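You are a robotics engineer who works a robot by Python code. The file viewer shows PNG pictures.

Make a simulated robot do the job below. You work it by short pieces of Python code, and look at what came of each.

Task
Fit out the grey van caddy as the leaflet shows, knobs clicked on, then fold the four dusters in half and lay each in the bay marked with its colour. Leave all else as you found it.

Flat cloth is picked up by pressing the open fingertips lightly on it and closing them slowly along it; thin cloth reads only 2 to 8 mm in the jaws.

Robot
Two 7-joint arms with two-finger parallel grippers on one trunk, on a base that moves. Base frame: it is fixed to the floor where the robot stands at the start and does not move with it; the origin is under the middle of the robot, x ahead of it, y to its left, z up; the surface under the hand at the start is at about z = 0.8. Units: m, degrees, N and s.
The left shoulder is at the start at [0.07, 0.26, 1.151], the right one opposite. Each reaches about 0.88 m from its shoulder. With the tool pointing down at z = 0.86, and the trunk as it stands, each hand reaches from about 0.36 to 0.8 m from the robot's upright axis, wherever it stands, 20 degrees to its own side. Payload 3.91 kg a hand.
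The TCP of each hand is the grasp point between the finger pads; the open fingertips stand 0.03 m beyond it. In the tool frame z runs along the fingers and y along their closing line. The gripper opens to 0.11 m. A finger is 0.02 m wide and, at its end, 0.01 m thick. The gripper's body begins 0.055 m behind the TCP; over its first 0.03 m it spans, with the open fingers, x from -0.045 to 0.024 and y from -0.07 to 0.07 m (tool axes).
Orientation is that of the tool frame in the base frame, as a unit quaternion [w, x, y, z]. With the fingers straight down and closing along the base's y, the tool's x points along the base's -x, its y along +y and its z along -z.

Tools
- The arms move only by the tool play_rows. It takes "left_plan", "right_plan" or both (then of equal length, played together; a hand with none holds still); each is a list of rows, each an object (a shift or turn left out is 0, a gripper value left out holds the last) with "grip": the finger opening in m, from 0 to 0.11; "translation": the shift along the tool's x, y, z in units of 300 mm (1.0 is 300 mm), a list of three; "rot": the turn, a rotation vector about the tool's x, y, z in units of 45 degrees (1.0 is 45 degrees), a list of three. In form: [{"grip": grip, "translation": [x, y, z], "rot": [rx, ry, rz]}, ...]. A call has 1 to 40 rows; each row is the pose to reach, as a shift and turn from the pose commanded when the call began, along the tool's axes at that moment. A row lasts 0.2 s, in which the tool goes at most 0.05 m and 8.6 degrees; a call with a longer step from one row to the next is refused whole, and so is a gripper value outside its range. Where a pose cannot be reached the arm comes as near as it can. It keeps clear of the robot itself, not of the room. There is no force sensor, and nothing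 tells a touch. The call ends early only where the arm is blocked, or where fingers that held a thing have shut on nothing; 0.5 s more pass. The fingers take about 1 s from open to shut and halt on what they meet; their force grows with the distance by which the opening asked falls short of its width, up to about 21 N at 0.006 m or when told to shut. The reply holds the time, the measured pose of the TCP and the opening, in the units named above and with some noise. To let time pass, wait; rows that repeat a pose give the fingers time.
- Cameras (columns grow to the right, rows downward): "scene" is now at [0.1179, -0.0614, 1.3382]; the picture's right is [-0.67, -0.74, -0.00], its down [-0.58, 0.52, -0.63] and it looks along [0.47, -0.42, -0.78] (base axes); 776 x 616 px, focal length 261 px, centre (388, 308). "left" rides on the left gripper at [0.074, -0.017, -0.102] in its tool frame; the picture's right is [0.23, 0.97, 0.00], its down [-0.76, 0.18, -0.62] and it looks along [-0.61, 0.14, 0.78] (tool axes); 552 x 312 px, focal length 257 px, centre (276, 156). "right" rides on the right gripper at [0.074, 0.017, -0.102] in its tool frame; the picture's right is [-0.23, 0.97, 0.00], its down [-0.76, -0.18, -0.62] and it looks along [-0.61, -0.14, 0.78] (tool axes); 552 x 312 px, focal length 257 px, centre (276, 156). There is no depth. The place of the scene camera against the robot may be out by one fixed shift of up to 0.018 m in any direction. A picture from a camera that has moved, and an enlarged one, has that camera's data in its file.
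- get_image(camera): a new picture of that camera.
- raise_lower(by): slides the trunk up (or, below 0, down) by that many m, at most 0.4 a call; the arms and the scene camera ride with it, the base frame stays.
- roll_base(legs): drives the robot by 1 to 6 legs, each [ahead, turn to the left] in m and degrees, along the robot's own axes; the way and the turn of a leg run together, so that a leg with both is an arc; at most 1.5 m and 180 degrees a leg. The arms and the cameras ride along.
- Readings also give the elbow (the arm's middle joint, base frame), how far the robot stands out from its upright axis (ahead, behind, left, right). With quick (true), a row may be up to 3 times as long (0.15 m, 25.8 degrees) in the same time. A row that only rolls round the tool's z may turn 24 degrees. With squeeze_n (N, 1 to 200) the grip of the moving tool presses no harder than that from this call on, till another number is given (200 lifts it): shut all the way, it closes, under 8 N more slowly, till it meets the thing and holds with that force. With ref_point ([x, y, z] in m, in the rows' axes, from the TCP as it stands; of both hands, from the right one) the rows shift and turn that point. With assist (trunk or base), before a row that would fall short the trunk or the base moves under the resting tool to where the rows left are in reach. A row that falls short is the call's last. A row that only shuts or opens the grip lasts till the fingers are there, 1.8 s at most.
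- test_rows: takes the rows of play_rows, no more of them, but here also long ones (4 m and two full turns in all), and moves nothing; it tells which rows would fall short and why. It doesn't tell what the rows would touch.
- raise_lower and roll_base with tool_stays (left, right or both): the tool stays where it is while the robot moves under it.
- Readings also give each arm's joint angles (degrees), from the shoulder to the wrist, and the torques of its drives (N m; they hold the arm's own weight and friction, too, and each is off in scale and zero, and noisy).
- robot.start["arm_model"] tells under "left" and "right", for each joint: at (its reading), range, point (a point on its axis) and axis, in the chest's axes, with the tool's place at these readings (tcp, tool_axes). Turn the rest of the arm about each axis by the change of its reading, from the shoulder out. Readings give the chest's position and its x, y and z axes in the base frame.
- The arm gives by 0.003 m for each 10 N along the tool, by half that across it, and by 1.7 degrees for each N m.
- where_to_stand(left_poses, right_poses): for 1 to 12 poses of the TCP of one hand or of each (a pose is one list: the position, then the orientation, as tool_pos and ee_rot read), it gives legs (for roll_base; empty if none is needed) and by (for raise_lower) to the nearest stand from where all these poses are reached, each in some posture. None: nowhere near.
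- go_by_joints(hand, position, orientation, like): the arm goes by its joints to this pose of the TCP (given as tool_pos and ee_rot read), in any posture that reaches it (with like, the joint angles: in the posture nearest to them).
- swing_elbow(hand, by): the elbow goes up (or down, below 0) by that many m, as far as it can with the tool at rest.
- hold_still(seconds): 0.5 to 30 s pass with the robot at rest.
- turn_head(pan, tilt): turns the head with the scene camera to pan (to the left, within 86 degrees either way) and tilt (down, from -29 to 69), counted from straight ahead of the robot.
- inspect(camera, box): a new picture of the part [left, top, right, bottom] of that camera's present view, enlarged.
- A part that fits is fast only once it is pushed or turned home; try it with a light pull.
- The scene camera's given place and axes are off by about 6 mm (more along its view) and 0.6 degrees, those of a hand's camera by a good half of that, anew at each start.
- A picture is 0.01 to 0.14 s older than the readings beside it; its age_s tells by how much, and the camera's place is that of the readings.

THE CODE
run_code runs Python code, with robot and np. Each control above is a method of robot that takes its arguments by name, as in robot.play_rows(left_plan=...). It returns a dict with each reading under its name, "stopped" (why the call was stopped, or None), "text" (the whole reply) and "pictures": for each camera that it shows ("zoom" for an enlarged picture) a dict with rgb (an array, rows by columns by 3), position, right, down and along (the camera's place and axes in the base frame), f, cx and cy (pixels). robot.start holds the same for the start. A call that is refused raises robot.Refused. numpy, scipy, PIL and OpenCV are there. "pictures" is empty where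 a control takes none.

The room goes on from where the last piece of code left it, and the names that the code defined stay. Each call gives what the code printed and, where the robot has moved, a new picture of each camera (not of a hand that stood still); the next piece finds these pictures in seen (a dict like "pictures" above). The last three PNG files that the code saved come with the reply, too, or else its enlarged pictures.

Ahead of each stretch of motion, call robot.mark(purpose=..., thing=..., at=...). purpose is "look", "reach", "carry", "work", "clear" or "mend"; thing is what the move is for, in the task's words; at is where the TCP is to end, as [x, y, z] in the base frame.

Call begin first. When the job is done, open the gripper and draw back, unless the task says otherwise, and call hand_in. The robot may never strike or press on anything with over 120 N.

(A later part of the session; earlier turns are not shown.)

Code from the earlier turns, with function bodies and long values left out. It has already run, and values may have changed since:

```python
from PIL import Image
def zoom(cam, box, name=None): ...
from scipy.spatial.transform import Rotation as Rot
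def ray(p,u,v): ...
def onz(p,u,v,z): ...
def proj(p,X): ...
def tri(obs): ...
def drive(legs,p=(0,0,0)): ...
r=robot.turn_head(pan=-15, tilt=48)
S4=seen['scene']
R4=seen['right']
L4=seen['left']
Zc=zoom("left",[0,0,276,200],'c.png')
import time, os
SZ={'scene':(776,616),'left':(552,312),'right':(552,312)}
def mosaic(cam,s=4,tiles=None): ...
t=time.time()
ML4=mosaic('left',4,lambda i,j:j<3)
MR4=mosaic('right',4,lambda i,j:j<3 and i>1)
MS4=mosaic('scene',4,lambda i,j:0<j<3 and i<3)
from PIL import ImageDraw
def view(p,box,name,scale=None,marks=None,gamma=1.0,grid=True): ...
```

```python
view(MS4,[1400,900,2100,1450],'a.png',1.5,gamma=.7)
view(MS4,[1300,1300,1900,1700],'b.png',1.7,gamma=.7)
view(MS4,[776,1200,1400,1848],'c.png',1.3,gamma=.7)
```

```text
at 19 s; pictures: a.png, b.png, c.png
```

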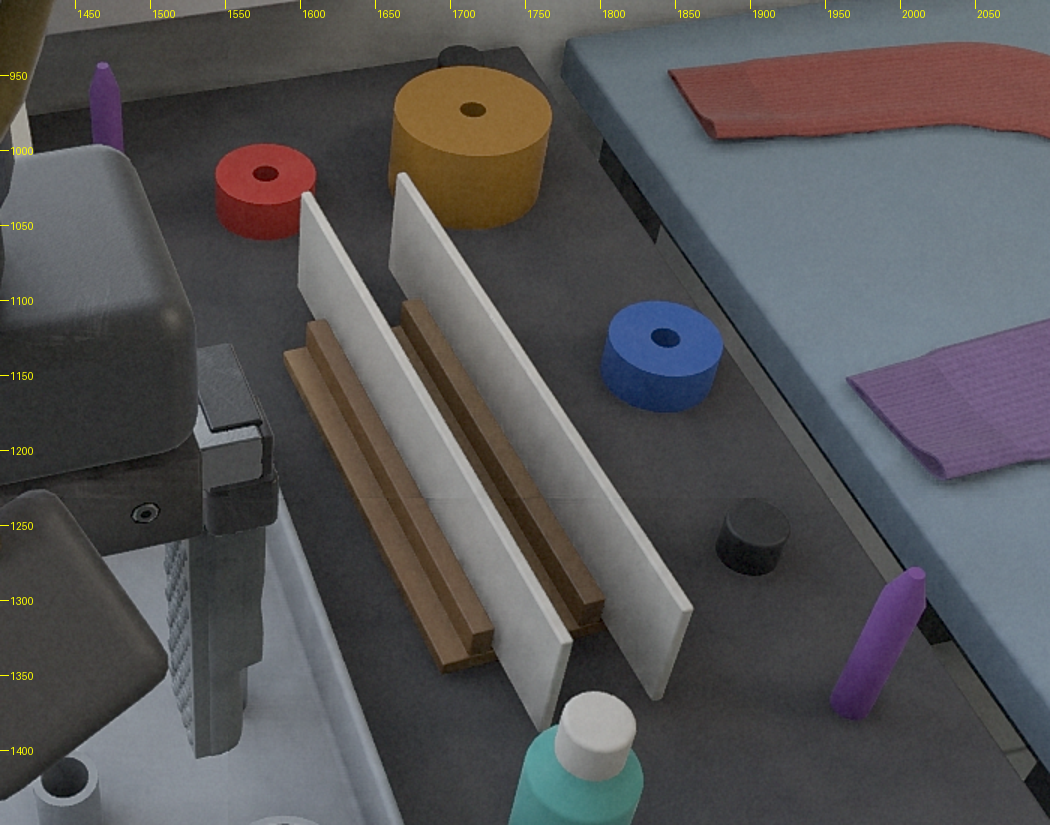

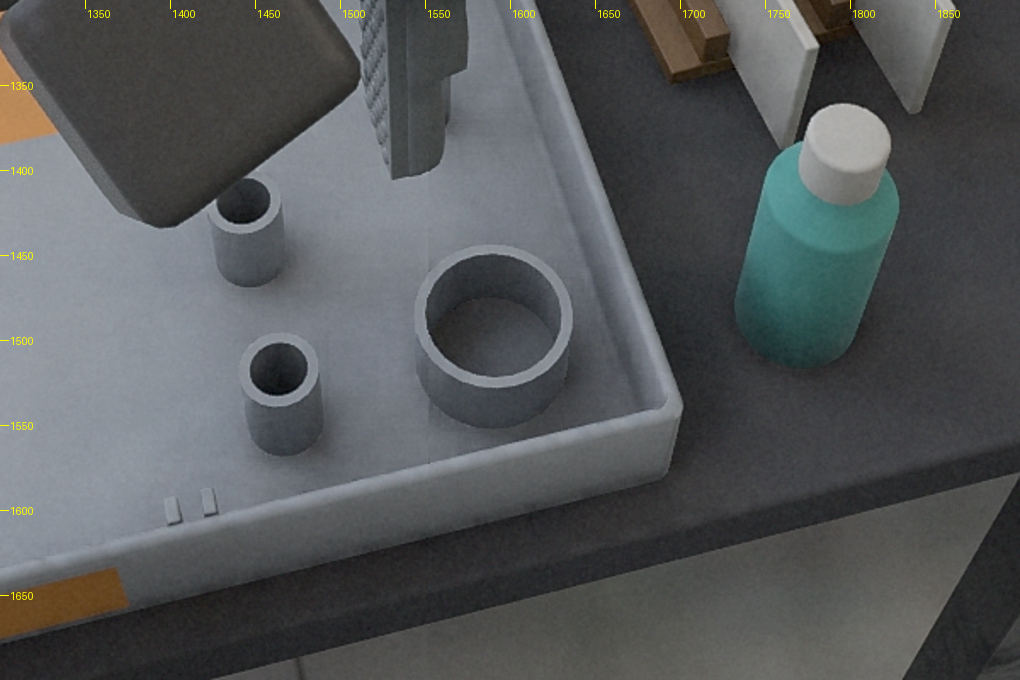

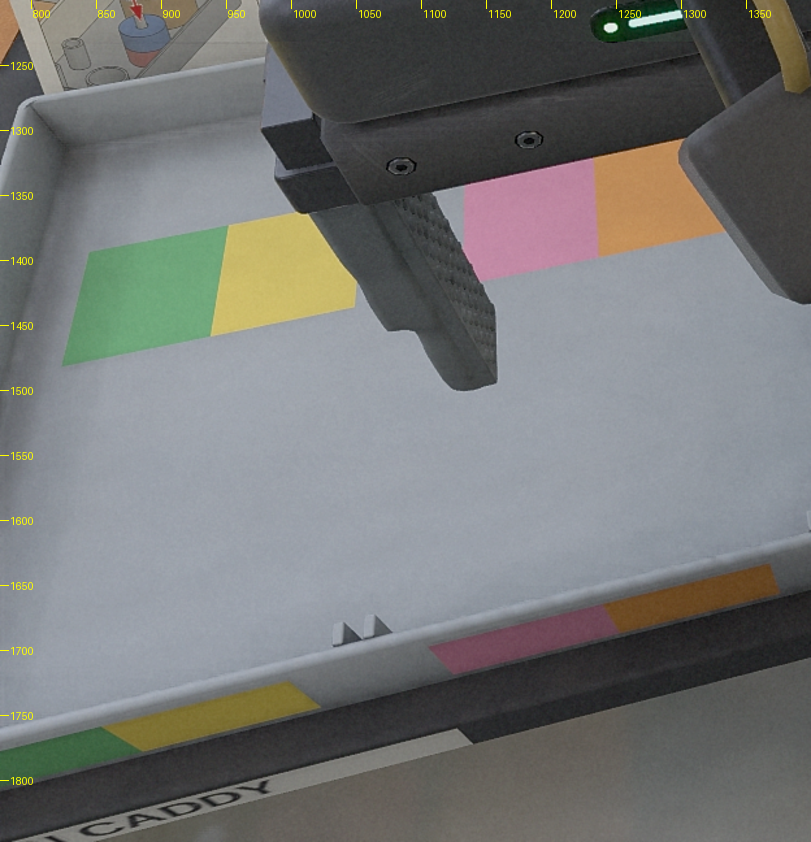

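```python
from scipy.optimize import least_squares
VIEWS={}; OBS=[]; CAL={c:np.zeros(6) for c in SZ}; PTS={}
def corr(p,cal=None):
    c=CAL[p['cam']] if cal is None else cal
    B=np.array([p['right'],p['down'],p['along']],float).T
    U,_,Vt=np.linalg.svd(B); B=U@Vt
    B2=B@Rot.from_rotvec(c[3:]).as_matrix()
    q=dict(p); q.update(position=np.array(p['position'])+B@c[:3],right=B2[:,0],down=B2[:,1],along=B2[:,2]); return q
def addv(name,p,cam=None):
    if cam: p['cam']=cam
    VIEWS[name]=p
def ob(v,sig=1.5,**kw):
    global OBS
    for n,uv in kw.items():
        OBS=[o for o in OBS if not(o[0]==v and o[1]==n)]
        OBS.append((v,n,np.array(uv,float),sig))
FIX={}
def ba(verbose=True,show=None):
    names=sorted({o[1] for o in OBS if sum(1 for q in OBS if q[1]==o[1])>1 or o[1] in FIX})
    free=[n for n in names if n not in FIX]
    use=[o for o in OBS if o[1] in names]
    cams=list(SZ); vs=sorted({o[0] for o in use})
    x0=np.concatenate([CAL[c] for c in cams]+[tri([(corr(VIEWS[o[0]]),*o[2]) for o in use if o[1]==n])[0] for n in free]+[np.zeros(6*len(vs))])
    pri={'scene':np.r_[.01,.01,.012,[np.radians(.5)]*3],'left':np.r_[.003,.003,.004,[np.radians(.35)]*3],'right':np.r_[.003,.003,.004,[np.radians(.35)]*3]}
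    nf=18+3*len(free)
    def un(x):
        cal={c:x[6*i:6*i+6] for i,c in enumerate(cams)}
        P={n:x[18+3*i:21+3*i] for i,n in enumerate(free)}; P.update(FIX)
        dv={v:x[nf+6*i:nf+6*i+6] for i,v in enumerate(vs)}
        return cal,P,dv
    def res(x,raw=False):
        cal,P,dv=un(x)
        V={v:corr(VIEWS[v],cal[VIEWS[v]['cam']]+dv[v]) for v in vs}
        e=[(proj(V[v],P[n])-uv)/(1 if raw else s) for v,n,uv,s in use]
        if raw: return e
        return np.concatenate(e+[cal[c]/pri[c] for c in cams]+[dv[v]/(VIEWS[v].get('slack',1)*np.r_[[.0004]*3,[np.radians(.06)]*3]) for v in vs])
    s=least_squares(res,x0,x_scale=0.001,loss='soft_l1',f_scale=2)
    cal,P,dv=un(s.x); CAL.update(cal); PTS.update(P)
    for v in vs: VIEWS[v]['dv']=dv[v]
    C=np.linalg.inv(s.jac.T@s.jac); sd=np.sqrt(np.diag(C))
    e=res(s.x,True)
    if verbose:
        for i,c in enumerate(cams): print(c,np.round(cal[c][:3]*1000,1),np.round(np.degrees(cal[c][3:]),2),'sd',np.round(sd[6*i:6*i+3]*1000,1),np.round(np.degrees(sd[6*i+3:6*i+6]),2))
        for i,n in enumerate(free):
            if show is None or n in show: print(n,P[n],np.round(sd[18+3*i:21+3*i]*1000,1),' '.join(f"{o[0]}:{np.linalg.norm(r):.1f}" for o,r in zip(use,e) if o[1]==n))
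        print('big:',[(o[0],o[1],np.round(r,1)) for o,r in zip(use,e) if np.linalg.norm(r)>2.5*o[3]])
def cv(v):
    p=VIEWS[v]; return corr(p,CAL[p['cam']]+p.get('dv',0))
addv('L4',ML4);addv('R4',MR4);addv('S4',MS4)
ob('L4',blue=(170,624),knob1=(117,395),cap=(320,239),dRn=(199,334),dLn=(361,359),ring=(764,268),slvN=(954,312),slvF=(929,457),pegN=(708,551),
   sRn_r=(1051,134),sRn_l=(1081,142),sLn_r=(1503,353),sLn_l=(1529,360),o_nr=(1037,571),op_n=(1161,597),p_nl=(1282,623),o_fr=(1011,666),op_f=(1128,689),p_fl=(1242,712),y_nr=(1373,642),y_fr=(1325,728),gy_f=(1431,748))
ob('S4',blue=(1843.3,1124.7),knob1=(1904,1247.3),mk1=(2010.7,1282.7),dRn=(1858.7,1305.3),dLn=(1778,1327.3),dRf=(1668,1016.7),dLf=(1604,1029.3),red=(1577,1015.7),brown=(1715.3,973),mk2=(1468.3,944),
   cap=(1798.8,1380),ring=(1590.3,1485.9),slvN=(1464.1,1517.1),slvF=(1442.9,1417.1),sRn_l=(1401.2,1600.6),sRn_r=(1422.9,1595.3),op_n=(1236.8,1397.7),y_nr=(1049.8,1436.2),gy_f=(952.2,1373.1),gy_n=(938.3,1458.5),g_nl=(823.7,1481.5),g_fl=(844.5,1393.8))
ob('R4',mk1=(1437,125),knob1=(1402,337),blue=(1394,610),dRn=(1735,104),dLn=(1948,44))
ba()
for n,X in dict(a=(.01,.055,.03),b=(-.01,.055,.03),c=(.01,-.055,.03)).items():
    Rl=Rot.from_quat([0.088,0.996,0.001,-0.001]); print(n,proj(cv('L4'),np.array([0.0576,-0.4238,1.0846])+Rl.apply(X)))
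```

```text
scene [12.1 14.3  7. ] [ 0.26 -0.65  0.19] sd [3.5 4.2 4.7] [0.35 0.36 0.3 ]
left [ 0.6  1.9 -3.3] [ 0.25 -0.4  -0.45] sd [2.9 2.6 3.5] [0.3  0.34 0.29]
right [ 0.2 -0.5  2.7] [ 0.13 -0.06  0.32] sd [2.9 2.6 3.7] [0.32 0.34 0.31]
blue [ 0.2907 -0.8337  0.8293] [5.9 4.  6.8] L4:1.1 S4:3.2 R4:0.3
cap [ 0.0871 -0.6444  0.8974] [3.7 4.  6.5] L4:0.8 S4:1.5
dLn [ 0.1357 -0.6672  0.8703] [3.6 3.  5.3] L4:1.1 S4:2.5 R4:0.2
dRn [ 0.1293 -0.7163  0.8707] [3.6 3.1 5.4] L4:2.4 S4:1.7 R4:1.1
gy_f [ 0.3886 -0.22    0.7702] [20.2 10.9 21. ] L4:0.1 S4:0.1
knob1 [ 0.1802 -0.8035  0.8239] [4.3 3.6 6.5] L4:1.9 S4:3.3 R4:0.8
mk1 [ 0.0983 -0.7902  0.8869] [3.4 3.3 5.5] S4:1.7 R4:0.7
op_n [ 0.297  -0.3828  0.7624] [33.1  5.9 44.3] L4:0.0 S4:0.0
ring [ 0.1167 -0.5457  0.8187] [ 4.9  4.  10.4] L4:1.1 S4:1.8
sRn_l [ 0.0317 -0.4295  0.9718] [3.5 3.2 8.4] L4:1.6 S4:3.9
sRn_r [ 0.0305 -0.4357  0.9721] [3.4 3.2 8.4] L4:0.0 S4:0.0
slvF [ 0.1832 -0.4874  0.8318] [11.7  4.5 19.9] L4:0.7 S4:1.0
slvN [ 0.1279 -0.4771  0.8211] [ 6.1  3.7 12.9] L4:0.9 S4:1.3
y_nr [ 0.3004 -0.2759  0.7863] [16.5  8.5 20.5] L4:0.7 S4:0.8
big: [('S4', 'sRn_l', array([ 3.8, -0.7]))]
a [1468.4083  486.9658]
b [1413.8614  590.4525]
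c [724.5228 321.7505]
at 19 s; pictures: none, as the robot has not moved
```

```python
from scipy.spatial.transform import Slerp
def q2R(q): return Rot.from_quat([q[1],q[2],q[3],q[0]])
def R2q(R): q=R.as_quat(); return [q[3],q[0],q[1],q[2]]
RD=Rot.from_matrix(np.diag([-1.,1,-1]))
def down(yaw,pitch=0,roll=0):
    # pitch>0: fingers lean forward (away from the camera side)
    return Rot.from_euler('z',yaw,degrees=True)*Rot.from_euler('y',-pitch,degrees=True)*Rot.from_euler('x',roll,degrees=True)*RD
def ypr(R):
    e=(R*RD.inv()).as_euler('ZYX',degrees=True); return np.array([e[0],-e[1],e[2]])
CMD={}; LAST={}
def sync(r,hands=('left','right')):
    for h in hands: CMD[h]=[np.array(r[h+'_tool_pos'],float),q2R(r[h+'_ee_rot']),CMD[h][2] if h in CMD else 0.11]
LAST=r; sync(r)
def dense(h,wps,blend,start=None):
    s=CMD[h] if start is None else start
    P=[s[0]];R=[s[1]];G=[s[2]]
    for w in wps:
        P.append(P[-1] if w[0] is None else np.array(w[0],float)); R.append(w[1] if len(w)>1 and w[1] is not None else R[-1]); G.append(w[2] if len(w)>2 and w[2] is not None else G[-1])
    n=len(P)-1; sl=Slerp(np.arange(n+1),Rot.concatenate(R)); P=np.array(P)
    t=np.linspace(0,n,n*100+1); X=np.stack([np.interp(t,np.arange(n+1),P[:,k]) for k in range(3)],1)
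    for i in range(1,n):
        la=np.linalg.norm(P[i]-P[i-1]); lb=np.linalg.norm(P[i+1]-P[i])
        if min(la,lb)<1e-5 or blend<=0: continue
        fa=min(blend/la,.5); fb=min(blend/lb,.5); m=(t>=i-fa)&(t<=i+fb); u=((t[m]-(i-fa))/(fa+fb))[:,None]
        X[m]=(1-u)**2*(P[i]+(P[i-1]-P[i])*fa)+2*u*(1-u)*P[i]+u**2*(P[i]+(P[i+1]-P[i])*fb)
    return t,X,sl(t),np.interp(t,np.arange(n+1),G)
def plan(left=None,right=None,v=0.2,w=36,blend=0.04,n=None,vend=None):
    D={h:dense(h,wp,blend) for h,wp in (('left',left),('right',right)) if wp}
    T={}
    for h,(t,X,R,G) in D.items():
        ds=np.linalg.norm(np.diff(X,axis=0),axis=1); da=np.degrees((R[:-1].inv()*R[1:]).magnitude())
        s=np.r_[0,np.cumsum(np.maximum(np.maximum(ds/v,da/w),np.abs(np.diff(G))/0.11)+1e-9)]; T[h]=s
    tot=max(s[-1] for s in T.values())
    ramp=min(0.5,max(tot,0.2)); N=n or max(1,int(np.ceil((tot+ramp)/0.2)))
    tt=(np.arange(N*20)+.5)/(N*20)*(N*0.2); ramp=min(ramp,N*0.1)
    sp=np.minimum(1,np.minimum(tt/ramp,(N*0.2-tt)/ramp)); u=(np.cumsum(sp)/sp.sum())[19::20]
    out={}
    for h,(t,X,R,G) in D.items():
        ti=np.interp(u*T[h][-1],T[h],t); ti[-1]=t[-1]
        Xi=np.stack([np.interp(ti,t,X[:,k]) for k in range(3)],1); Ri=Slerp(t,R)(np.clip(ti,t[0],t[-1])); Gi=np.interp(ti,t,G)
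        out[h]=[(Xi[i],Ri[i],float(Gi[i])) for i in range(N)]
    return out
def rows(h,seq):
    p0,R0_,g0=CMD[h]; o=[]; gl=g0
    for p,R,g in seq:
        d={'translation':(R0_.inv().apply(p-p0)/0.3).tolist(),'rot':(np.degrees((R0_.inv()*R).as_rotvec())/45).tolist()}
        if abs(g-gl)>1e-6: d['grip']=float(np.clip(g,0,.11)); gl=g
        o.append(d)
    return o
def status(r):
    for h in ('left','right'):
        p=np.array(r[h+'_tool_pos']); R=q2R(r[h+'_ee_rot'])
        print(h,p,'ypr',np.round(ypr(R),2),'g',r[h+'_grip_width'],'err mm',np.round((p-CMD[h][0])*1000,1),'j',r[h+'_joint angles'],'tq',r[h+'_joint torques'])
    print('t',r['clock'],'stopped',r['stopped'],'chest',r['chest position'])
def play(pl,quiet=False,**kw):
    global LAST
    N=len(next(iter(pl.values())))
    for a in range(0,N,40):
        r=robot.play_rows(**{h+'_plan':rows(h,s[a:a+40]) for h,s in pl.items()},**kw); LAST=r
        for h,s in pl.items(): CMD[h]=list(s[a:a+40][-1])
        if r['stopped']:
            print('STOPPED',r['text']); status(r); sync(r,pl.keys()); raise RuntimeError('stopped')
    if not quiet: status(r)
    return r
def move(left=None,right=None,v=0.2,w=36,blend=0.04,n=None,quiet=False,**kw):
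    return play(plan(left,right,v,w,blend,n),quiet,**kw)
def test(left=None,right=None,**kw):
    pl=plan(left,right,**kw); N=len(next(iter(pl.values())))
    if N>40: pl=plan(left,right,n=40,**kw)
    r=robot.test_rows(**{h+'_plan':rows(h,s) for h,s in pl.items()}); print(N,'rows:',r['text'][:700]); return r
def grip(quiet=False,squeeze_n=None,**g):
    kw={} if squeeze_n is None else {'squeeze_n':squeeze_n}
    return play({h:[(CMD[h][0],CMD[h][1],x)] for h,x in g.items()},quiet,**kw)
s4=cv('S4')
for n,uv,z in (('dLf',(1604,1029.3),.8703),('dRf',(1668,1016.7),.8703),('red',(1577,1015.7),.829),('brown',(1715.3,973),.855),('mk2',(1468.3,944),.887),('knob2',(1707,938),.824)):
    PTS[n]=onz(s4,*uv,z); print(n,PTS[n])
d=PTS['dLf']-PTS['dLn']; print(np.linalg.norm(d),np.degrees(np.arctan2(d[1],d[0])))
for n,uv in dict(sRn=(1066,138),sLn=(1516,356),sLf=(1245,695),sRf=(943,742),ring=(764,268),slvN=(954,312),slvF=(929,457)).items(): print(n,onz(cv('L4'),*uv,0.84))
for yaw in (-10,-40,-70,-100):
    test(left=[((0.22,-0.05,1.06),down(yaw))])
test(right=[((0.13,-0.69,1.03),down(-10)),((0.27,-0.69,0.87),down(-10)),((0.27,-0.69,1.0),down(-10)),((0.27,-0.3,1.0),down(-10)),((0.27,-0.3,0.86),down(-10))])
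```

```text
dLf [ 0.4142 -0.7023  0.8703]
dRf [ 0.4075 -0.7511  0.8703]
red [ 0.4881 -0.7167  0.829 ]
brown [ 0.4594 -0.8236  0.855 ]
mk2 [ 0.5344 -0.6465  0.887 ]
knob2 [ 0.547 -0.871  0.824]
0.2806268605028756 -7.1952891207014
sRn [ 0.0615 -0.4368  0.84  ]
sLn [ 0.1245 -0.2735  0.84  ]
sLf [ 0.2928 -0.3473  0.84  ]
sRf [ 0.3321 -0.4866  0.84  ]
ring [ 0.1087 -0.5385  0.84  ]
slvN [ 0.1203 -0.4742  0.84  ]
slvF [ 0.1784 -0.4857  0.84  ]
13 rows: left hand would fall short: row 8, 9, 10, 11, 12, 13 (row 8: joint 5, 7 at its end (1 is at the shoulder); short by 0.005 m and 0.0 degrees; another posture of the arm reaches the last pose; with assist the robot looks for a place from which the rows are in reach)
13 rows: left hand would fall short: row 7, 8, 9, 10, 11, 12, 13 (row 7: joint 5, 7 at its end (1 is at the shoulder); short by 0.036 m and 3.0 degrees; another posture of the arm reaches the last pose; with assist the robot looks for a place from which the rows are in reach)
13 rows: left hand would fall short: row 5, 6, 7, 8, 9, 10, 11, 12, 13 (row 5: joint 5, 7 at its end (1 is at the shoulder); short by 0.004 m and 1.0 degrees; another posture of the arm reaches the last pose; with assist the robot looks for a place from which the rows are in reach)
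16 rows: left hand would fall short: row 5, 6, 7, 8, 9, 10, 11, 12, 13, 14, 15, 16 (row 5: joint 5, 7 at its end (1 is at the shoulder); short by 0.003 m and 1.0 degrees; another posture of the arm reaches the last pose; with assist the robot looks for a place from which the rows are in reach)
28 rows: right hand would fall short: row 9, 10, 11, 12, 13, 14, 15, 16, 17, 18, 19, 20, 21, 22, 23, 24, 25, 26, 27, 28 (row 9: joint 1, 2 at its end (1 is at the shoulder); short by 0.014 m and 0.0 degrees; no clear posture reaches the last pose from here; it does with the tool turned by [15.0, -3.0, 0.0] degrees about the base axes; with assist the robot looks for a place from which the rows are in reach)
at 19 s; pictures: scene
```

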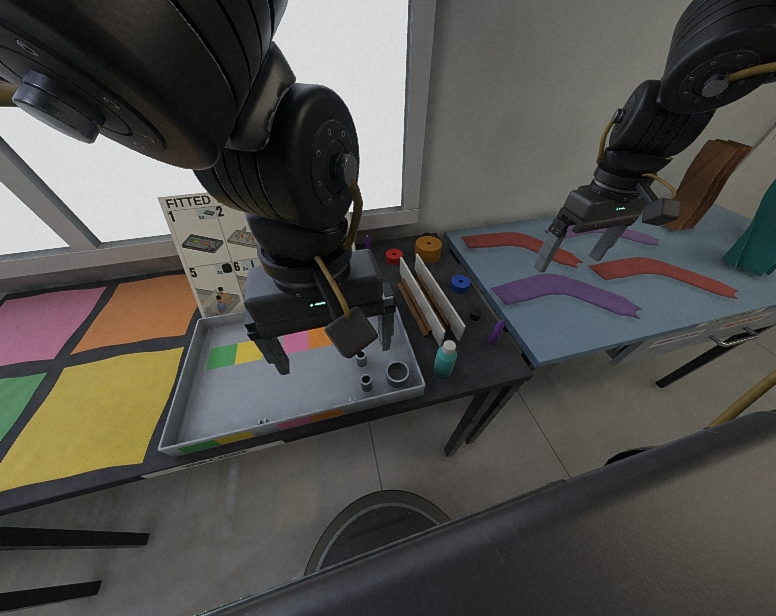

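```python
AM=robot.start['arm_model']
def chest(r=None):
    r=r or LAST
    M=np.array(r['chest axes'],float).T; U,_,Vt=np.linalg.svd(M)
    return np.array(r['chest position'],float),U@Vt
def rod(a,t):
    K=np.array([[0,-a[2],a[1]],[a[2],0,-a[0]],[-a[1],a[0],0]]); return np.eye(3)+np.sin(t)*K+(1-np.cos(t))*K@K
MD={}
for h in AM:
    m=AM[h]; ax=np.array(m['axis']); ax/=np.linalg.norm(ax,axis=1)[:,None]; U,_,Vt=np.linalg.svd(np.array(m['tool_axes']).T)
    MD[h]=dict(at=np.array(m['at']),lo=np.array(m['range'])[:,0],hi=np.array(m['range'])[:,1],pt=np.array(m['point']),ax=ax,tcp=np.array(m['tcp']),R=U@Vt)
def fk(h,q,ch=None):
    m=MD[h]; t,R=ch or chest(); t=t.copy(); pts=[];axs=[]
    for i in range(7):
        p=R@m['pt'][i]+t; a=R@m['ax'][i]; pts.append(p);axs.append(a)
        Q=rod(a,np.radians(q[i]-m['at'][i])); R=Q@R; t=Q@(t-p)+p
    return R@m['tcp']+t,R@m['R'],np.array(pts),np.array(axs)
def ik(h,p,R,q0,ch=None,it=60,center=0.0):
    m=MD[h]; q=np.array(q0,float); Rm=R.as_matrix(); ch=ch or chest()
    for k in range(it):
        x,Rx,pts,axs=fk(h,q,ch); e=np.r_[p-x,0.3*Rot.from_matrix(Rm@Rx.T).as_rotvec()]
        J=np.r_[np.cross(axs,x-pts).T,0.3*axs.T]
        Ji=J.T@np.linalg.inv(J@J.T+1e-4*np.eye(6)); dq=np.degrees(Ji@e)
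        if center and k<it-8:
            g=np.exp(-(q-m['lo'])/12)-np.exp(-(m['hi']-q)/12); dq+=center*(np.eye(7)-Ji@J)@(g/ (np.abs(g).max()+0.02))
        s=np.abs(dq).max(); q=np.clip(q+dq*min(1,15/max(s,1e-9)),m['lo'],m['hi'])
        if not center and np.linalg.norm(e)<1e-5: break
    x,Rx,pts,axs=fk(h,q,ch); e=np.r_[p-x,0.3*Rot.from_matrix(Rm@Rx.T).as_rotvec()]
    return q,np.linalg.norm(e),min((q-m['lo']).min(),(m['hi']-q).min()),pts[3]
rng=np.random.default_rng(0)
def postures(h,p,R,ch=None,n=25):
    m=MD[h]; out=[]
    for k in range(n):
        q,e,mg,el=ik(h,np.array(p),R,rng.uniform(m['lo'],m['hi']),ch,it=70,center=4)
        if e<1e-3 and not any(np.abs(q-o[0]).max()<20 for o in out): out.append((q,mg,el))
    return sorted(out,key=lambda o:-o[1])
print(fk('right',LAST['right_joint angles'])[0],LAST['right_tool_pos'])
for nm,p,y in (('look',(0.13,-0.69,1.03),-10),('div',(0.27,-0.69,.87),-7),('slotL',(0.22,-0.3,.86),-12),('slotR',(0.2,-0.46,.86),-12),('red',(0.488,-0.717,.84),-12),('knob2',(0.547,-0.871,.84),-12),('ring',(0.11,-0.54,.88),-12),('mk1',(0.1,-0.79,.87),-12)):
    for dy in (0,90,-90,180):
        print(nm,y+dy,[(np.round(q).astype(int).tolist(),round(mg)) for q,mg,el in postures('right',p,down(y+dy),n=10)][:2])
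```

```text
[ 0.0796 -0.8697  1.0601] [0.0795, -0.8702, 1.0596]
look -10 []
look 80 [([135, 35, -125, 126, -65, 25, 85], 18), ([-45, 145, 54, 126, -64, 25, 85], 2)]
look -100 []
look 170 [([134, 36, -124, 126, -65, 25, -5], 18), ([-45, 145, 54, 126, -64, 25, -5], 2)]
div -7 [([104, 25, -121, 90, -65, 13, 151], 19)]
div 83 [([105, 24, -123, 90, -63, 14, 62], 21)]
div -97 [([106, 24, -124, 90, -63, 14, -118], 21)]
div 173 [([106, 24, -124, 90, -63, 14, -28], 21)]
slotL -12 []
slotL 78 []
slotL -102 []
slotL 168 []
slotR -12 [([110, -3, -125, 103, -51, 12, -164], 8)]
slotR 78 [([105, -1, -118, 102, -59, 10, 103], 22)]
slotR -102 [([106, -1, -118, 102, -59, 10, -77], 22)]
slotR 168 [([106, -1, -118, 102, -59, 10, 13], 22)]
red -12 []
red 78 []
red -102 []
red 168 []
knob2 -12 []
knob2 78 []
knob2 -102 []
knob2 168 []
ring -12 [([111, 11, -121, 128, -57, 1, -156], 16)]
ring 78 [([111, 12, -120, 128, -58, 1, 114], 16)]
ring -102 [([111, 12, -120, 128, -58, 1, -66], 16)]
ring 168 [([111, 11, -121, 128, -57, 1, 24], 16)]
mk1 -12 [([-57, 135, 32, 124, -50, 2, 160], 9), ([116, -14, 134, 125, 46, 2, 171], 1)]
mk1 78 [([111, 53, -126, 124, -68, 1, 69], 16), ([116, -15, 133, 125, 47, 2, 81], 8)]
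mk1 -102 [([111, 53, -126, 124, -68, 1, -111], 16), ([-56, 136, 30, 125, -48, 2, -109], 10)]
mk1 168 [([111, 53, -126, 124, -68, 1, -21], 16), ([-56, 136, 30, 125, -48, 2, -19], 10)]
at 19 s; pictures: none, as the robot has not moved
```

```python
CH0=(np.zeros(3),np.eye(3))
MD['right']['lo'][6]=-1000; MD['right']['hi'][6]=1000
t=time.time()
for dz in (-0.29,-0.15):
    print('dz',dz,' rows: x ahead; cols: y',np.round(np.arange(0.2,-0.75,-0.1),1))
    for x in np.arange(0.25,0.8,0.07):
        line=''
        for y in np.arange(0.2,-0.75,-0.1):
            best=None
            for q0 in ([105,24,-123,90,-63,14,62],[60,20,-60,90,-60,60,0]):
                q,e,mg,el=ik('right',np.array([x,y,dz]),down(90),q0,CH0,it=45,center=5)
                if e<1e-3 and (best is None or mg>best[1]): best=(q,mg)
            line+='     .     ' if best is None else f"{best[1]:3.0f}/{(best[0][6]+90+180)%360-180:5.0f}  "
        print(f"{x:.2f}",line)
MD['right']['lo'][6]=-172; MD['right']['hi'][6]=172
print(time.time()-t)
```

```text
dz -0.29  rows: x ahead; cols: y [ 0.2  0.1  0.  -0.1 -0.2 -0.3 -0.4 -0.5 -0.6 -0.7]
0.25      .          .       7/ -123       .          .          .          .       6/  132   24/  110   35/   95  
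0.32      .       2/ -144   14/ -140    6/ -143       .          .       3/  159    2/  132    1/  107    0/   83  
0.39      .       5/ -157   18/ -154   19/ -159   12/ -169   11/  173   14/  152    9/  129    6/  106    6/   84  
0.46      .       6/ -171   20/ -168   25/ -172   23/  178   20/  163   16/  145   13/  125   11/  104   11/   81  
0.53      .       3/  171   18/  178   24/  175   22/  166   20/  153   18/  137   15/  119   14/   99    3/   79  
0.60      .          .      13/  161   22/  161   21/  154   20/  142   18/  128   16/  110   10/   89       .     
0.67      .          .          .      16/  143   19/  138   18/  128   16/  114       .          .          .     
0.74      .          .          .          .          .          .          .          .          .          .     
dz -0.15  rows: x ahead; cols: y [ 0.2  0.1  0.  -0.1 -0.2 -0.3 -0.4 -0.5 -0.6 -0.7]
0.25      .       3/ -127    7/ -121       .          .          .          .       3/  134   19/  111   20/   93  
0.32      .       7/ -140   17/ -137    3/ -141       .          .          .          .          .          .     
0.39      .       8/ -153   22/ -152   16/ -157    9/ -167    8/  176    7/  154       .          .          .     
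0.46      .       7/ -167   21/ -166   26/ -170   22/  179   17/  165   10/  146    4/  125    0/  102       .     
0.53      .       3/  176   18/ -179   24/  176   21/  167   17/  154   12/  137    7/  118    3/   95       .     
0.60      .          .      12/  164   21/  162   19/  154   16/  142   12/  127    7/  107       .          .     
0.67      .          .          .       8/  145   12/  137   11/  126    5/  110       .          .          .     
0.74      .          .          .          .          .          .          .          .          .          .     
5.42905330657959
at 19 s; pictures: none, as the robot has not moved
```

```python
print(onz(cv('L4'),752,463,0.805),onz(cv('L4'),817,650,0.805),onz(cv('L4'),708,551,0.87))
MD['right']['lo'][6]=-1000; MD['right']['hi'][6]=1000
xs=np.arange(0.2,0.78,0.025); ys=np.arange(-0.7,0.16,0.05); dzs=np.array([-0.5,-0.4,-0.3,-0.2,-0.1])
RM=np.full((len(xs),len(ys),len(dzs)),-10.)
t=time.time()
for k,dz in enumerate(dzs):
    for i,x in enumerate(xs):
        for j,y in enumerate(ys):
            if np.hypot(x-.07,y+.26)>0.7: continue
            q,e,mg,el=ik('right',np.array([x,y,dz]),down(90),[105,24,-123,90,-63,14,62],CH0,it=36,center=5)
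            RM[i,j,k]=mg if e<1e-3 else -min(10,e*500)
MD['right']['lo'][6]=-172; MD['right']['hi'][6]=172
print(time.time()-t)
for k in (0,1,2):
    print('dz',dzs[k],np.round(ys,2))
    for i,x in enumerate(xs): print(f"{x:.3f}",' '.join('  .' if m<0 else f"{m:3.0f}" for m in RM[i,:,k]))
```

```text
[ 0.2056 -0.5672  0.805 ] [ 0.3082 -0.5515  0.805 ] [ 0.2067 -0.5658  0.87  ]
30.622127056121826
dz -0.5 [-0.7  -0.65 -0.6  -0.55 -0.5  -0.45 -0.4  -0.35 -0.3  -0.25 -0.2  -0.15 -0.1  -0.05  0.    0.05  0.1   0.15]
0.200  44  46  42  34  27  21  17  13  11  11  12  14  14  13   7   2   .   .
0.225  47  48  44  36  29  23  19  15  14  13  14  16  16  15  10   4   .   .
0.250  47  47  46  38  31  26  21  18  16  16  17  18  17  17  12   6   1   .
0.275  44  44  43  41  34  28  24  21  19  19  20  20  19  18  14   8   2   .
0.300  41  41  40  39  37  32  27  24  22  22  22  21  20  19  16   9   3   .
0.325  39  39  38  37  35  33  30  28  26  24  23  22  21  20  17  10   4   .
0.350  37  37  36  35  34  32  30  28  26  25  24  23  22  21  18  11   4   .
0.375  36  35  35  34  33  31  30  28  27  25  24  24  23  22  19  12   4   .
0.400  35  34  34  33  32  31  29  28  27  26  25  24  24  23  19  12   4   .
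0.425  35  33  33  32  31  30  29  28  27  26  25  25  24  23  19  12   4   .
0.450  28  33  32  32  31  30  29  28  27  27  26  25  24  23  19  11   2   .
0.475  13  33  32  31  30  30  29  28  27  27  26  25  25  23  18  10   0   .
0.500   .  27  31  31  30  29  29  28  27  27  26  26  25  23  17   8   .   .
0.525   .   9  32  30  30  29  29  28  27  27  26  26  25  23  15   5   .   .
0.550   .   .  18  30  29  29  28  28  27  27  26  25  24  20  11   .   .   .
0.575   .   .   .  22  29  29  28  28  27  27  26  25  24  17   6   .   .   .
0.600   .   .   .   .  21  29  28  27  27  26  26  25  20  11   .   .   .   .
0.625   .   .   .   .   .  14  26  27  27  26  26  22  13   .   .   .   .   .
0.650   .   .   .   .   .   .   2  11  16  16  11   1   .   .   .   .   .   .
0.675   .   .   .   .   .   .   .   .   .   .   .   .   .   .   .   .   .   .
0.700   .   .   .   .   .   .   .   .   .   .   .   .   .   .   .   .   .   .
0.725   .   .   .   .   .   .   .   .   .   .   .   .   .   .   .   .   .   .
0.750   .   .   .   .   .   .   .   .   .   .   .   .   .   .   .   .   .   .
0.775   .   .   .   .   .   .   .   .   .   .   .   .   .   .   .   .   .   .
dz -0.4 [-0.7  -0.65 -0.6  -0.55 -0.5  -0.45 -0.4  -0.35 -0.3  -0.25 -0.2  -0.15 -0.1  -0.05  0.    0.05  0.1   0.15]
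0.200  33  34  29  21  13   5   .   .   .   .   .   .   1   4   1   .   .   .
0.225  30  31  30  23  15   8   2   .   .   .   .   .   4   8   4   .   .   .
0.250  28  28  27  25  17  11   5   1   .   .   .   2   7  12   7   2   .   .
0.275  26  26  25  24  20  14   8   4   2   1   3   6  10  15  10   4   .   .
0.300  24  24  23  22  21  17  12   8   6   5   7   9  14  18  12   6   1   .
0.325  23  23  22  22  21  20  16  12  10   9  11  13  18  21  14   8   2   .
0.350  23  22  22  21  21  20  20  16  14  14  15  18  22  22  16   9   3   .
0.375  23  22  22  21  21  21  21  21  19  18  19  22  23  23  17  11   4   .
0.400  23  22  22  22  21  21  21  21  22  22  23  23  23  23  18  11   5   .
0.425  23  22  22  22  22  22  22  22  22  23  23  23  24  23  19  12   5   .
0.450  23  23  22  22  22  22  22  22  23  23  23  24  24  23  19  12   4   .
0.475  23  23  22  22  22  22  22  23  23  23  24  24  24  23  19  12   4   .
0.500  19  23  23  23  23  23  23  23  23  24  24  24  24  23  18  11   2   .
0.525   3  23  23  23  23  23  23  23  23  24  24  24  24  23  17   9   .   .
0.550   .  15  22  23  23  23  23  23  23  24  24  24  23  23  16   7   .   .
0.575   .   .  22  22  23  23  23  23  23  24  24  23  23  21  13   3   .   .
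0.600   .   .   3  23  22  23  23  23  23  23  23  23  22  18   9   .   .   .
0.625   .   .   .   5  23  22  22  23  23  23  23  22  22  14   4   .   .   .
0.650   .   .   .   .   3  19  22  22  22  22  22  22  17   7   .   .   .   .
0.675   .   .   .   .   .   .   8  17  20  20  18  11   .   .   .   .   .   .
0.700   .   .   .   .   .   .   .   .   .   .   .   .   .   .   .   .   .   .
0.725   .   .   .   .   .   .   .   .   .   .   .   .   .   .   .   .   .   .
0.750   .   .   .   .   .   .   .   .   .   .   .   .   .   .   .   .   .   .
0.775   .   .   .   .   .   .   .   .   .   .   .   .   .   .   .   .   .   .
dz -0.3 [-0.7  -0.65 -0.6  -0.55 -0.5  -0.45 -0.4  -0.35 -0.3  -0.25 -0.2  -0.15 -0.1  -0.05  0.    0.05  0.1   0.15]
0.200  11  12  12   9   1   .   .   .   .   .   .   .   .   .   .   .   .   .
0.225   6   7   6   4   0   .   .   .   .   .   .   .   .   .   3   .   .   .
0.250   2   3   2   0   .   .   .   .   .   .   .   .   .   2   6   2   .   .
0.275   .   0   .   .   .   2   .   .   .   .   .   .   .   6   9   4   .   .
0.300   .   .   .   .   2   6   0   .   .   .   .   .   3   9  12   6   1   .
0.325   1   0   0   2   4   8   5   1   .   .   .   3   7  13  14   8   2   .
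0.350   4   3   3   4   7  10  10   6   3   3   4   7  12  18  16  10   4   .
0.375   7   6   6   7   9  11  14  11   9   8   9  12  16  22  17  11   5   .
0.400   9   8   8   9  10  12  15  16  14  13  14  17  21  25  18  12   5   .
0.425  10  10  10  11  12  14  15  17  19  19  20  22  25  25  19  12   5   .
0.450  12  11  11  12  13  15  16  18  20  21  23  24  25  25  19  13   5   .
0.475  12  12  13  13  14  15  17  18  20  21  23  24  25  25  19  12   5   .
0.500  13  13  14  14  15  16  17  19  20  21  23  24  24  24  19  12   4   .
0.525   7  14  14  15  16  17  18  19  20  22  23  23  24  24  18  11   2   .
0.550   .  14  15  15  16  17  18  19  20  21  22  23  23  23  17   9   0   .
0.575   .   2  15  16  16  17  18  19  20  21  22  23  23  22  15   7   .   .
0.600   .   .  10  15  16  17  18  19  20  21  22  22  22  20  12   3   .   .
0.625   .   .   .  13  16  17  18  19  20  20  21  21  21  17   8   .   .   .
0.650   .   .   .   .  12  16  17  18  19  20  20  20  20  12   3   .   .   .
0.675   .   .   .   .   .   6  16  17  18  18  19  18  13   2   .   .   .   .
0.700   .   .   .   .   .   .   .   5   9  10   8   2   .   .   .   .   .   .
0.725   .   .   .   .   .   .   .   .   .   .   .   .   .   .   .   .   .   .
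0.750   .   .   .   .   .   .   .   .   .   .   .   .   .   .   .   .   .   .
0.775   .   .   .   .   .   .   .   .   .   .   .   .   .   .   .   .   .   .
at 19 s; pictures: none, as the robot has not moved
```

```python
robot.mark(purpose="reach", thing="the dividers", at=[0.3,-0.78,1.18])
r=robot.raise_lower(by=0.12)
r=robot.roll_base(legs=[[0.09,15]]); LAST=r; sync(r); print(r['text'])
def shot(name,cam,s=4,tiles=None):
    if tiles is None and cam!='scene': tiles=lambda i,j:j<0.75*s
    p=mosaic(cam,s,tiles)
    if cam!='scene': p['tcp']=np.array(LAST[cam+'_tool_pos']); p['R']=q2R(LAST[cam+'_ee_rot'])
    p['chest']=chest(); addv(name,p); return p
for p_,R_ in (((0.25,-0.03,1.05),down(-102,28)),((0.25,0.02,1.08),down(-102,25))):
    print([(np.round(q).astype(int).tolist(),round(mg),el) for q,mg,el in postures('left',p_,R_,n=12)][:3])
print([(np.round(q).astype(int).tolist(),round(mg),el) for q,mg,el in postures('right',(0.35,-0.70,1.05),down(173),n=12)][:3])
shot('L5','left');shot('R5','right')
view(VIEWS['L5'],[0,0,1100,900],'a.png',1,gamma=.7)
view(VIEWS['L5'],[1100,0,2200,900],'b.png',1,gamma=.7)
view(VIEWS['R5'],[900,0,2208,900],'c.png',1,gamma=.7)
```

```text
clock: 23.0
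left_tool_pos: [0.1554, -0.3429, 1.2045]
left_ee_rot: [-0.001, -0.048, 0.999, 0.001]
left_grip_width: 0.1099
left_joint angles: [127.8, 0.2, -85.6, 121.8, -71.1, 33.8, -141.2]
left_joint torques: [10.93, 5.64, 7.7, -4.61, -0.15, 0.3, -0.03]
left_elbow: [0.185, -0.099, 1.504]
right_tool_pos: [0.2963, -0.7675, 1.1798]
right_ee_rot: [0.001, -0.048, 0.999, -0.001]
right_grip_width: 0.1099
right_joint angles: [-20.7, 132.6, 20.4, 117.9, -64.0, 31.1, 140.9]
right_joint torques: [12.04, 12.08, 6.14, -1.67, -0.08, -0.07, -0.17]
right_elbow: [0.082, -0.874, 1.507]
trunk travel left (down, up): [-0.78, 0.16]
robot x, y, heading: [-0.1596, -0.3649, 5.4]
stands out: [0.47, 0.28, 0.32, 0.62]
chest position: [-0.1597, -0.3642, 1.2704]
chest axes: [[0.9953, 0.0964, 0.0007], [-0.0964, 0.9953, 0.0004], [-0.0007, -0.0005, 1.0]]
head pan, tilt: [-15.1, 48.1]
[([110, 57, -115, 115, -59, 27, 44], 25, array([0.0742, 0.2243, 1.335 ])), ([-52, 133, 31, 116, -33, 31, 49], 14, array([0.0842, 0.1902, 1.4159])), ([92, 59, -89, 114, -74, 24, 42], 10, array([0.0761, 0.2295, 1.2804]))]
[([119, 59, -121, 111, -65, 32, 37], 19, array([0.0501, 0.2315, 1.3602])), ([-45, 129, 30, 113, -42, 36, 42], 18, array([0.0533, 0.2031, 1.4282])), ([126, -1, 133, 111, 64, 32, 68], 14, array([ 0.2006, -0.0505,  1.4756]))]
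[([120, 50, -128, 112, -70, 12, -19], 14, array([ 0.1955, -0.8665,  1.3868])), ([-50, 137, 33, 113, -55, 16, -17], 10, array([ 0.1945, -0.8395,  1.4343])), ([121, -14, 128, 114, 52, 16, 7], 9, array([ 0.258 , -0.5181,  1.444 ]))]
at 23 s; pictures: scene, right, left, a.png, b.png, c.png
```

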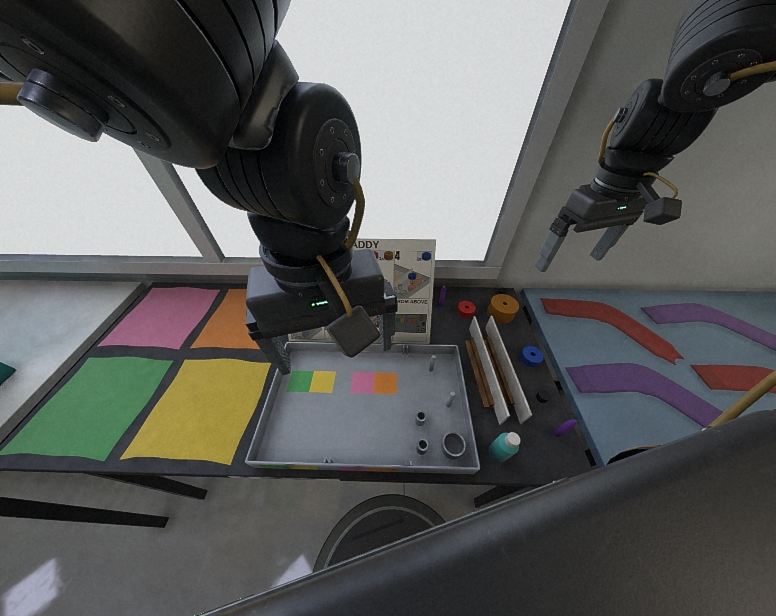

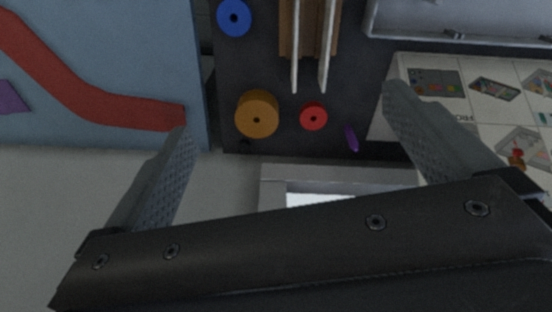

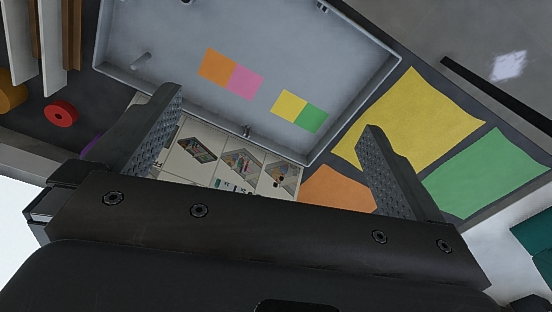

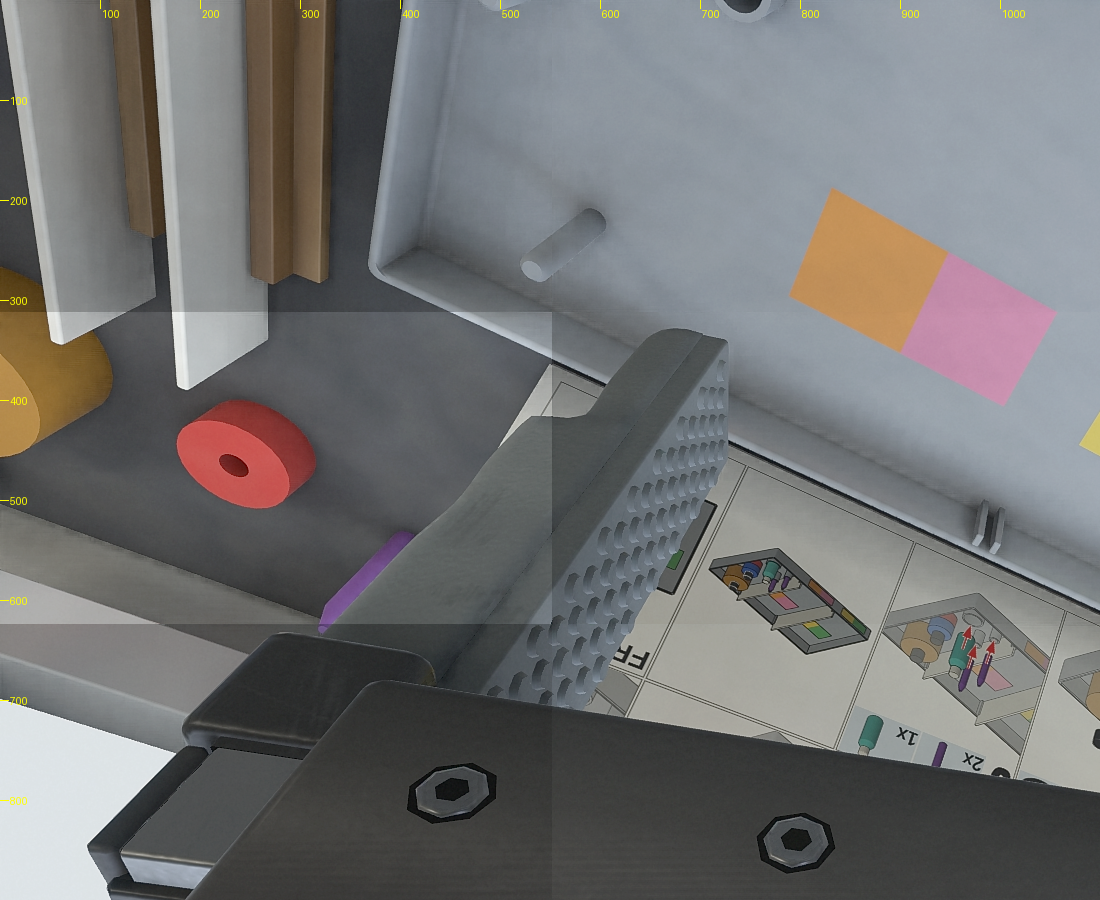

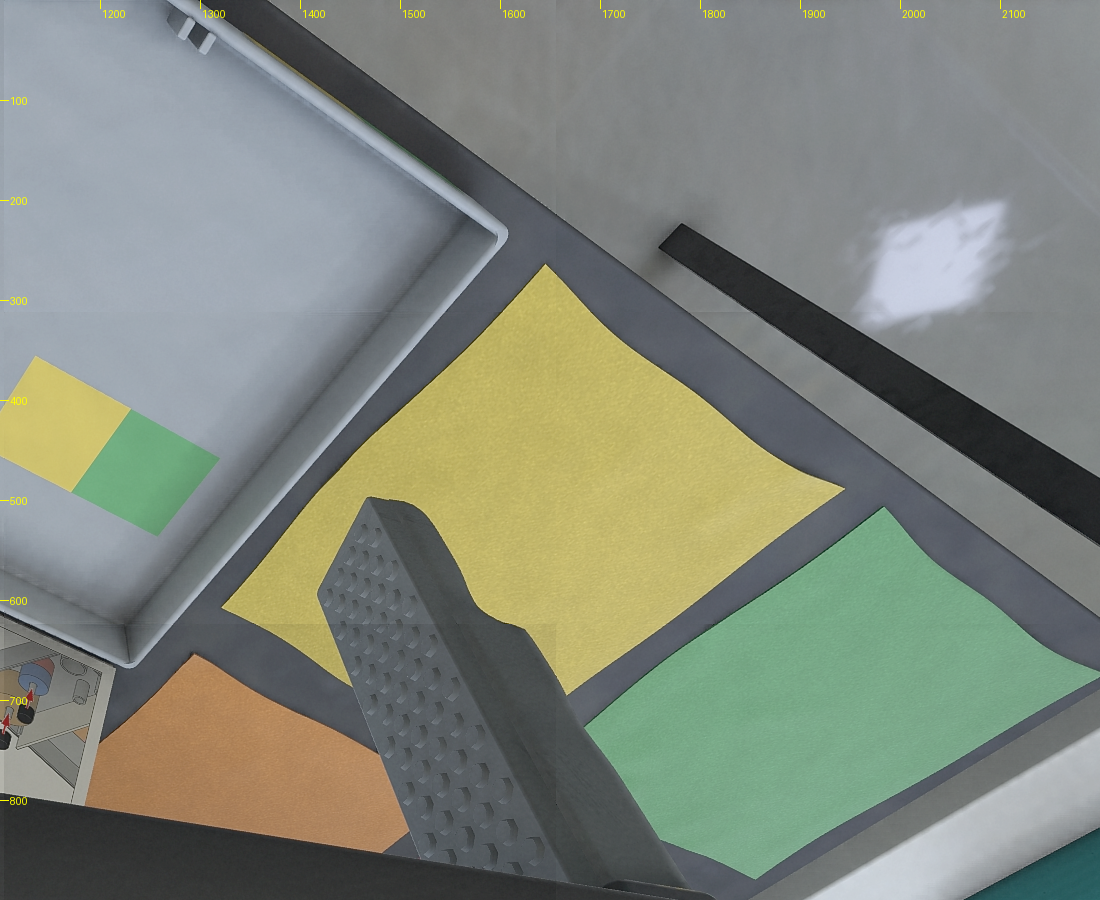

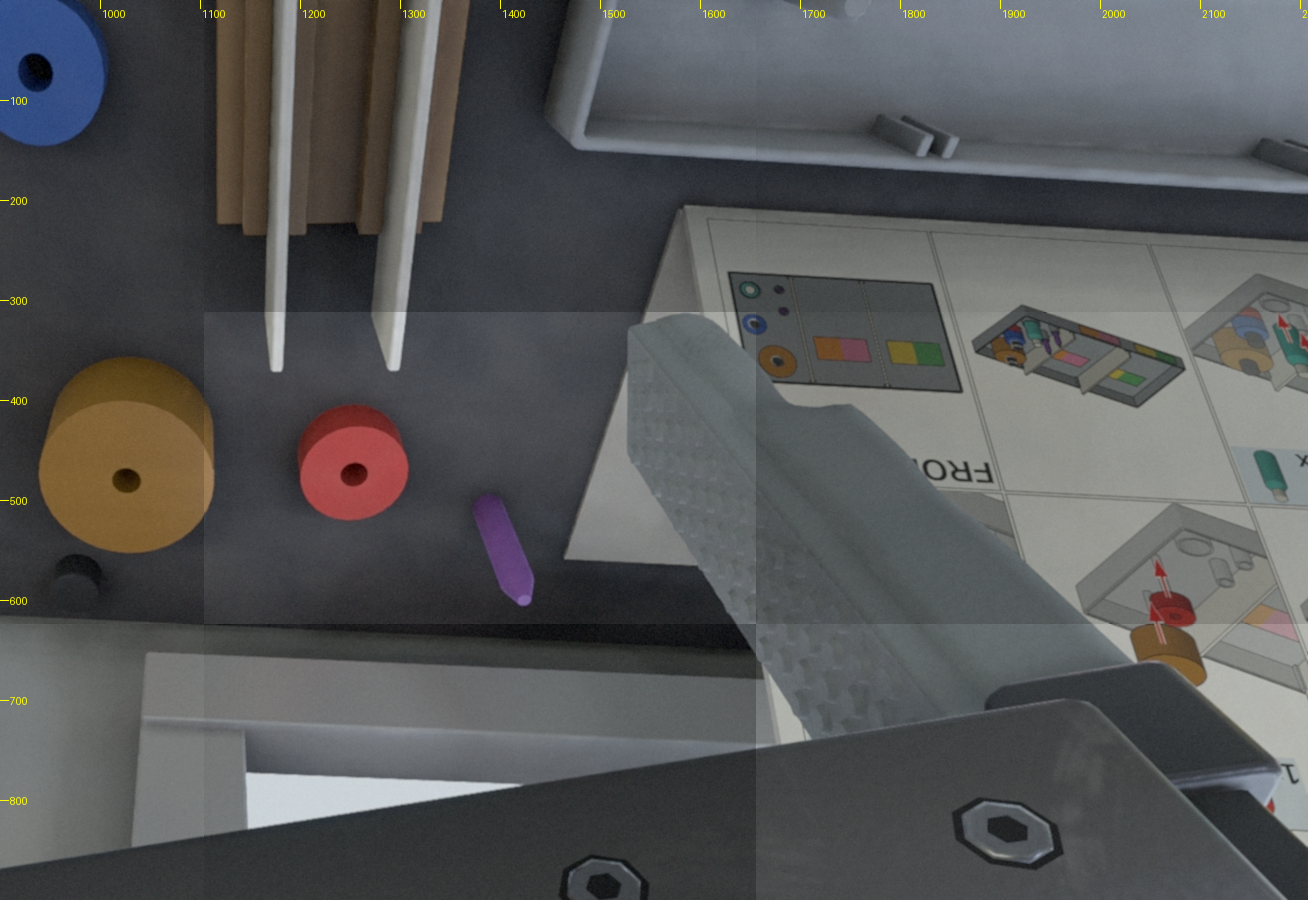

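```python
shot('S5','scene',4,lambda i,j:i<3 and 0<j<4)
ob('L5',red=(234,465),dLf=(184,386),dRf=(57,341),pegF=(533,270),o_nr=(832,187),op_n=(949,253),p_nl=(1056,312),o_fr=(789,296),op_f=(901,353),p_fl=(1004,406),
   y_nr=(1136,356),y_fr=(1079,445),gy_n=(1231,409),gy_f=(1171,492),g_nl=(1320,458),g_fl=(1258,537),sLn_r=(1286,29),sLn_l=(1307,43),sLf_r=(979,539),sLf_l=(997,547),
   Ynr=(1645,263),Ynl=(1946,489),Gnr=(1985,506),Yfr=(1321,608),Onr=(1294,653),Gfl=(1856,880))
ob('R5',blue=(935.5,72),brown=(1026,480),red=(1254,474),mk2=(1424,600),dRf=(1177,369),dLf=(1294,368),knob2=(975,584),sRf_r=(1824,147),sRf_l=(1851,149))
ob('L4',Ynr=(1959,328),Ynl=(2208+0,0)) ; OBS=[o for o in OBS if not(o[0]=='L4' and o[1]=='Ynl')]
view(VIEWS['S5'],[1550,1120,2350,1520],'a.png',1.5,gamma=.7)
view(VIEWS['S5'],[1550,1520,2350,1920],'b.png',1.5,gamma=.7)
view(VIEWS['S5'],[950,1320,1600,1920],'c.png',1.5,gamma=.7)
```

```text
at 23 s; pictures: a.png, b.png, c.png
```

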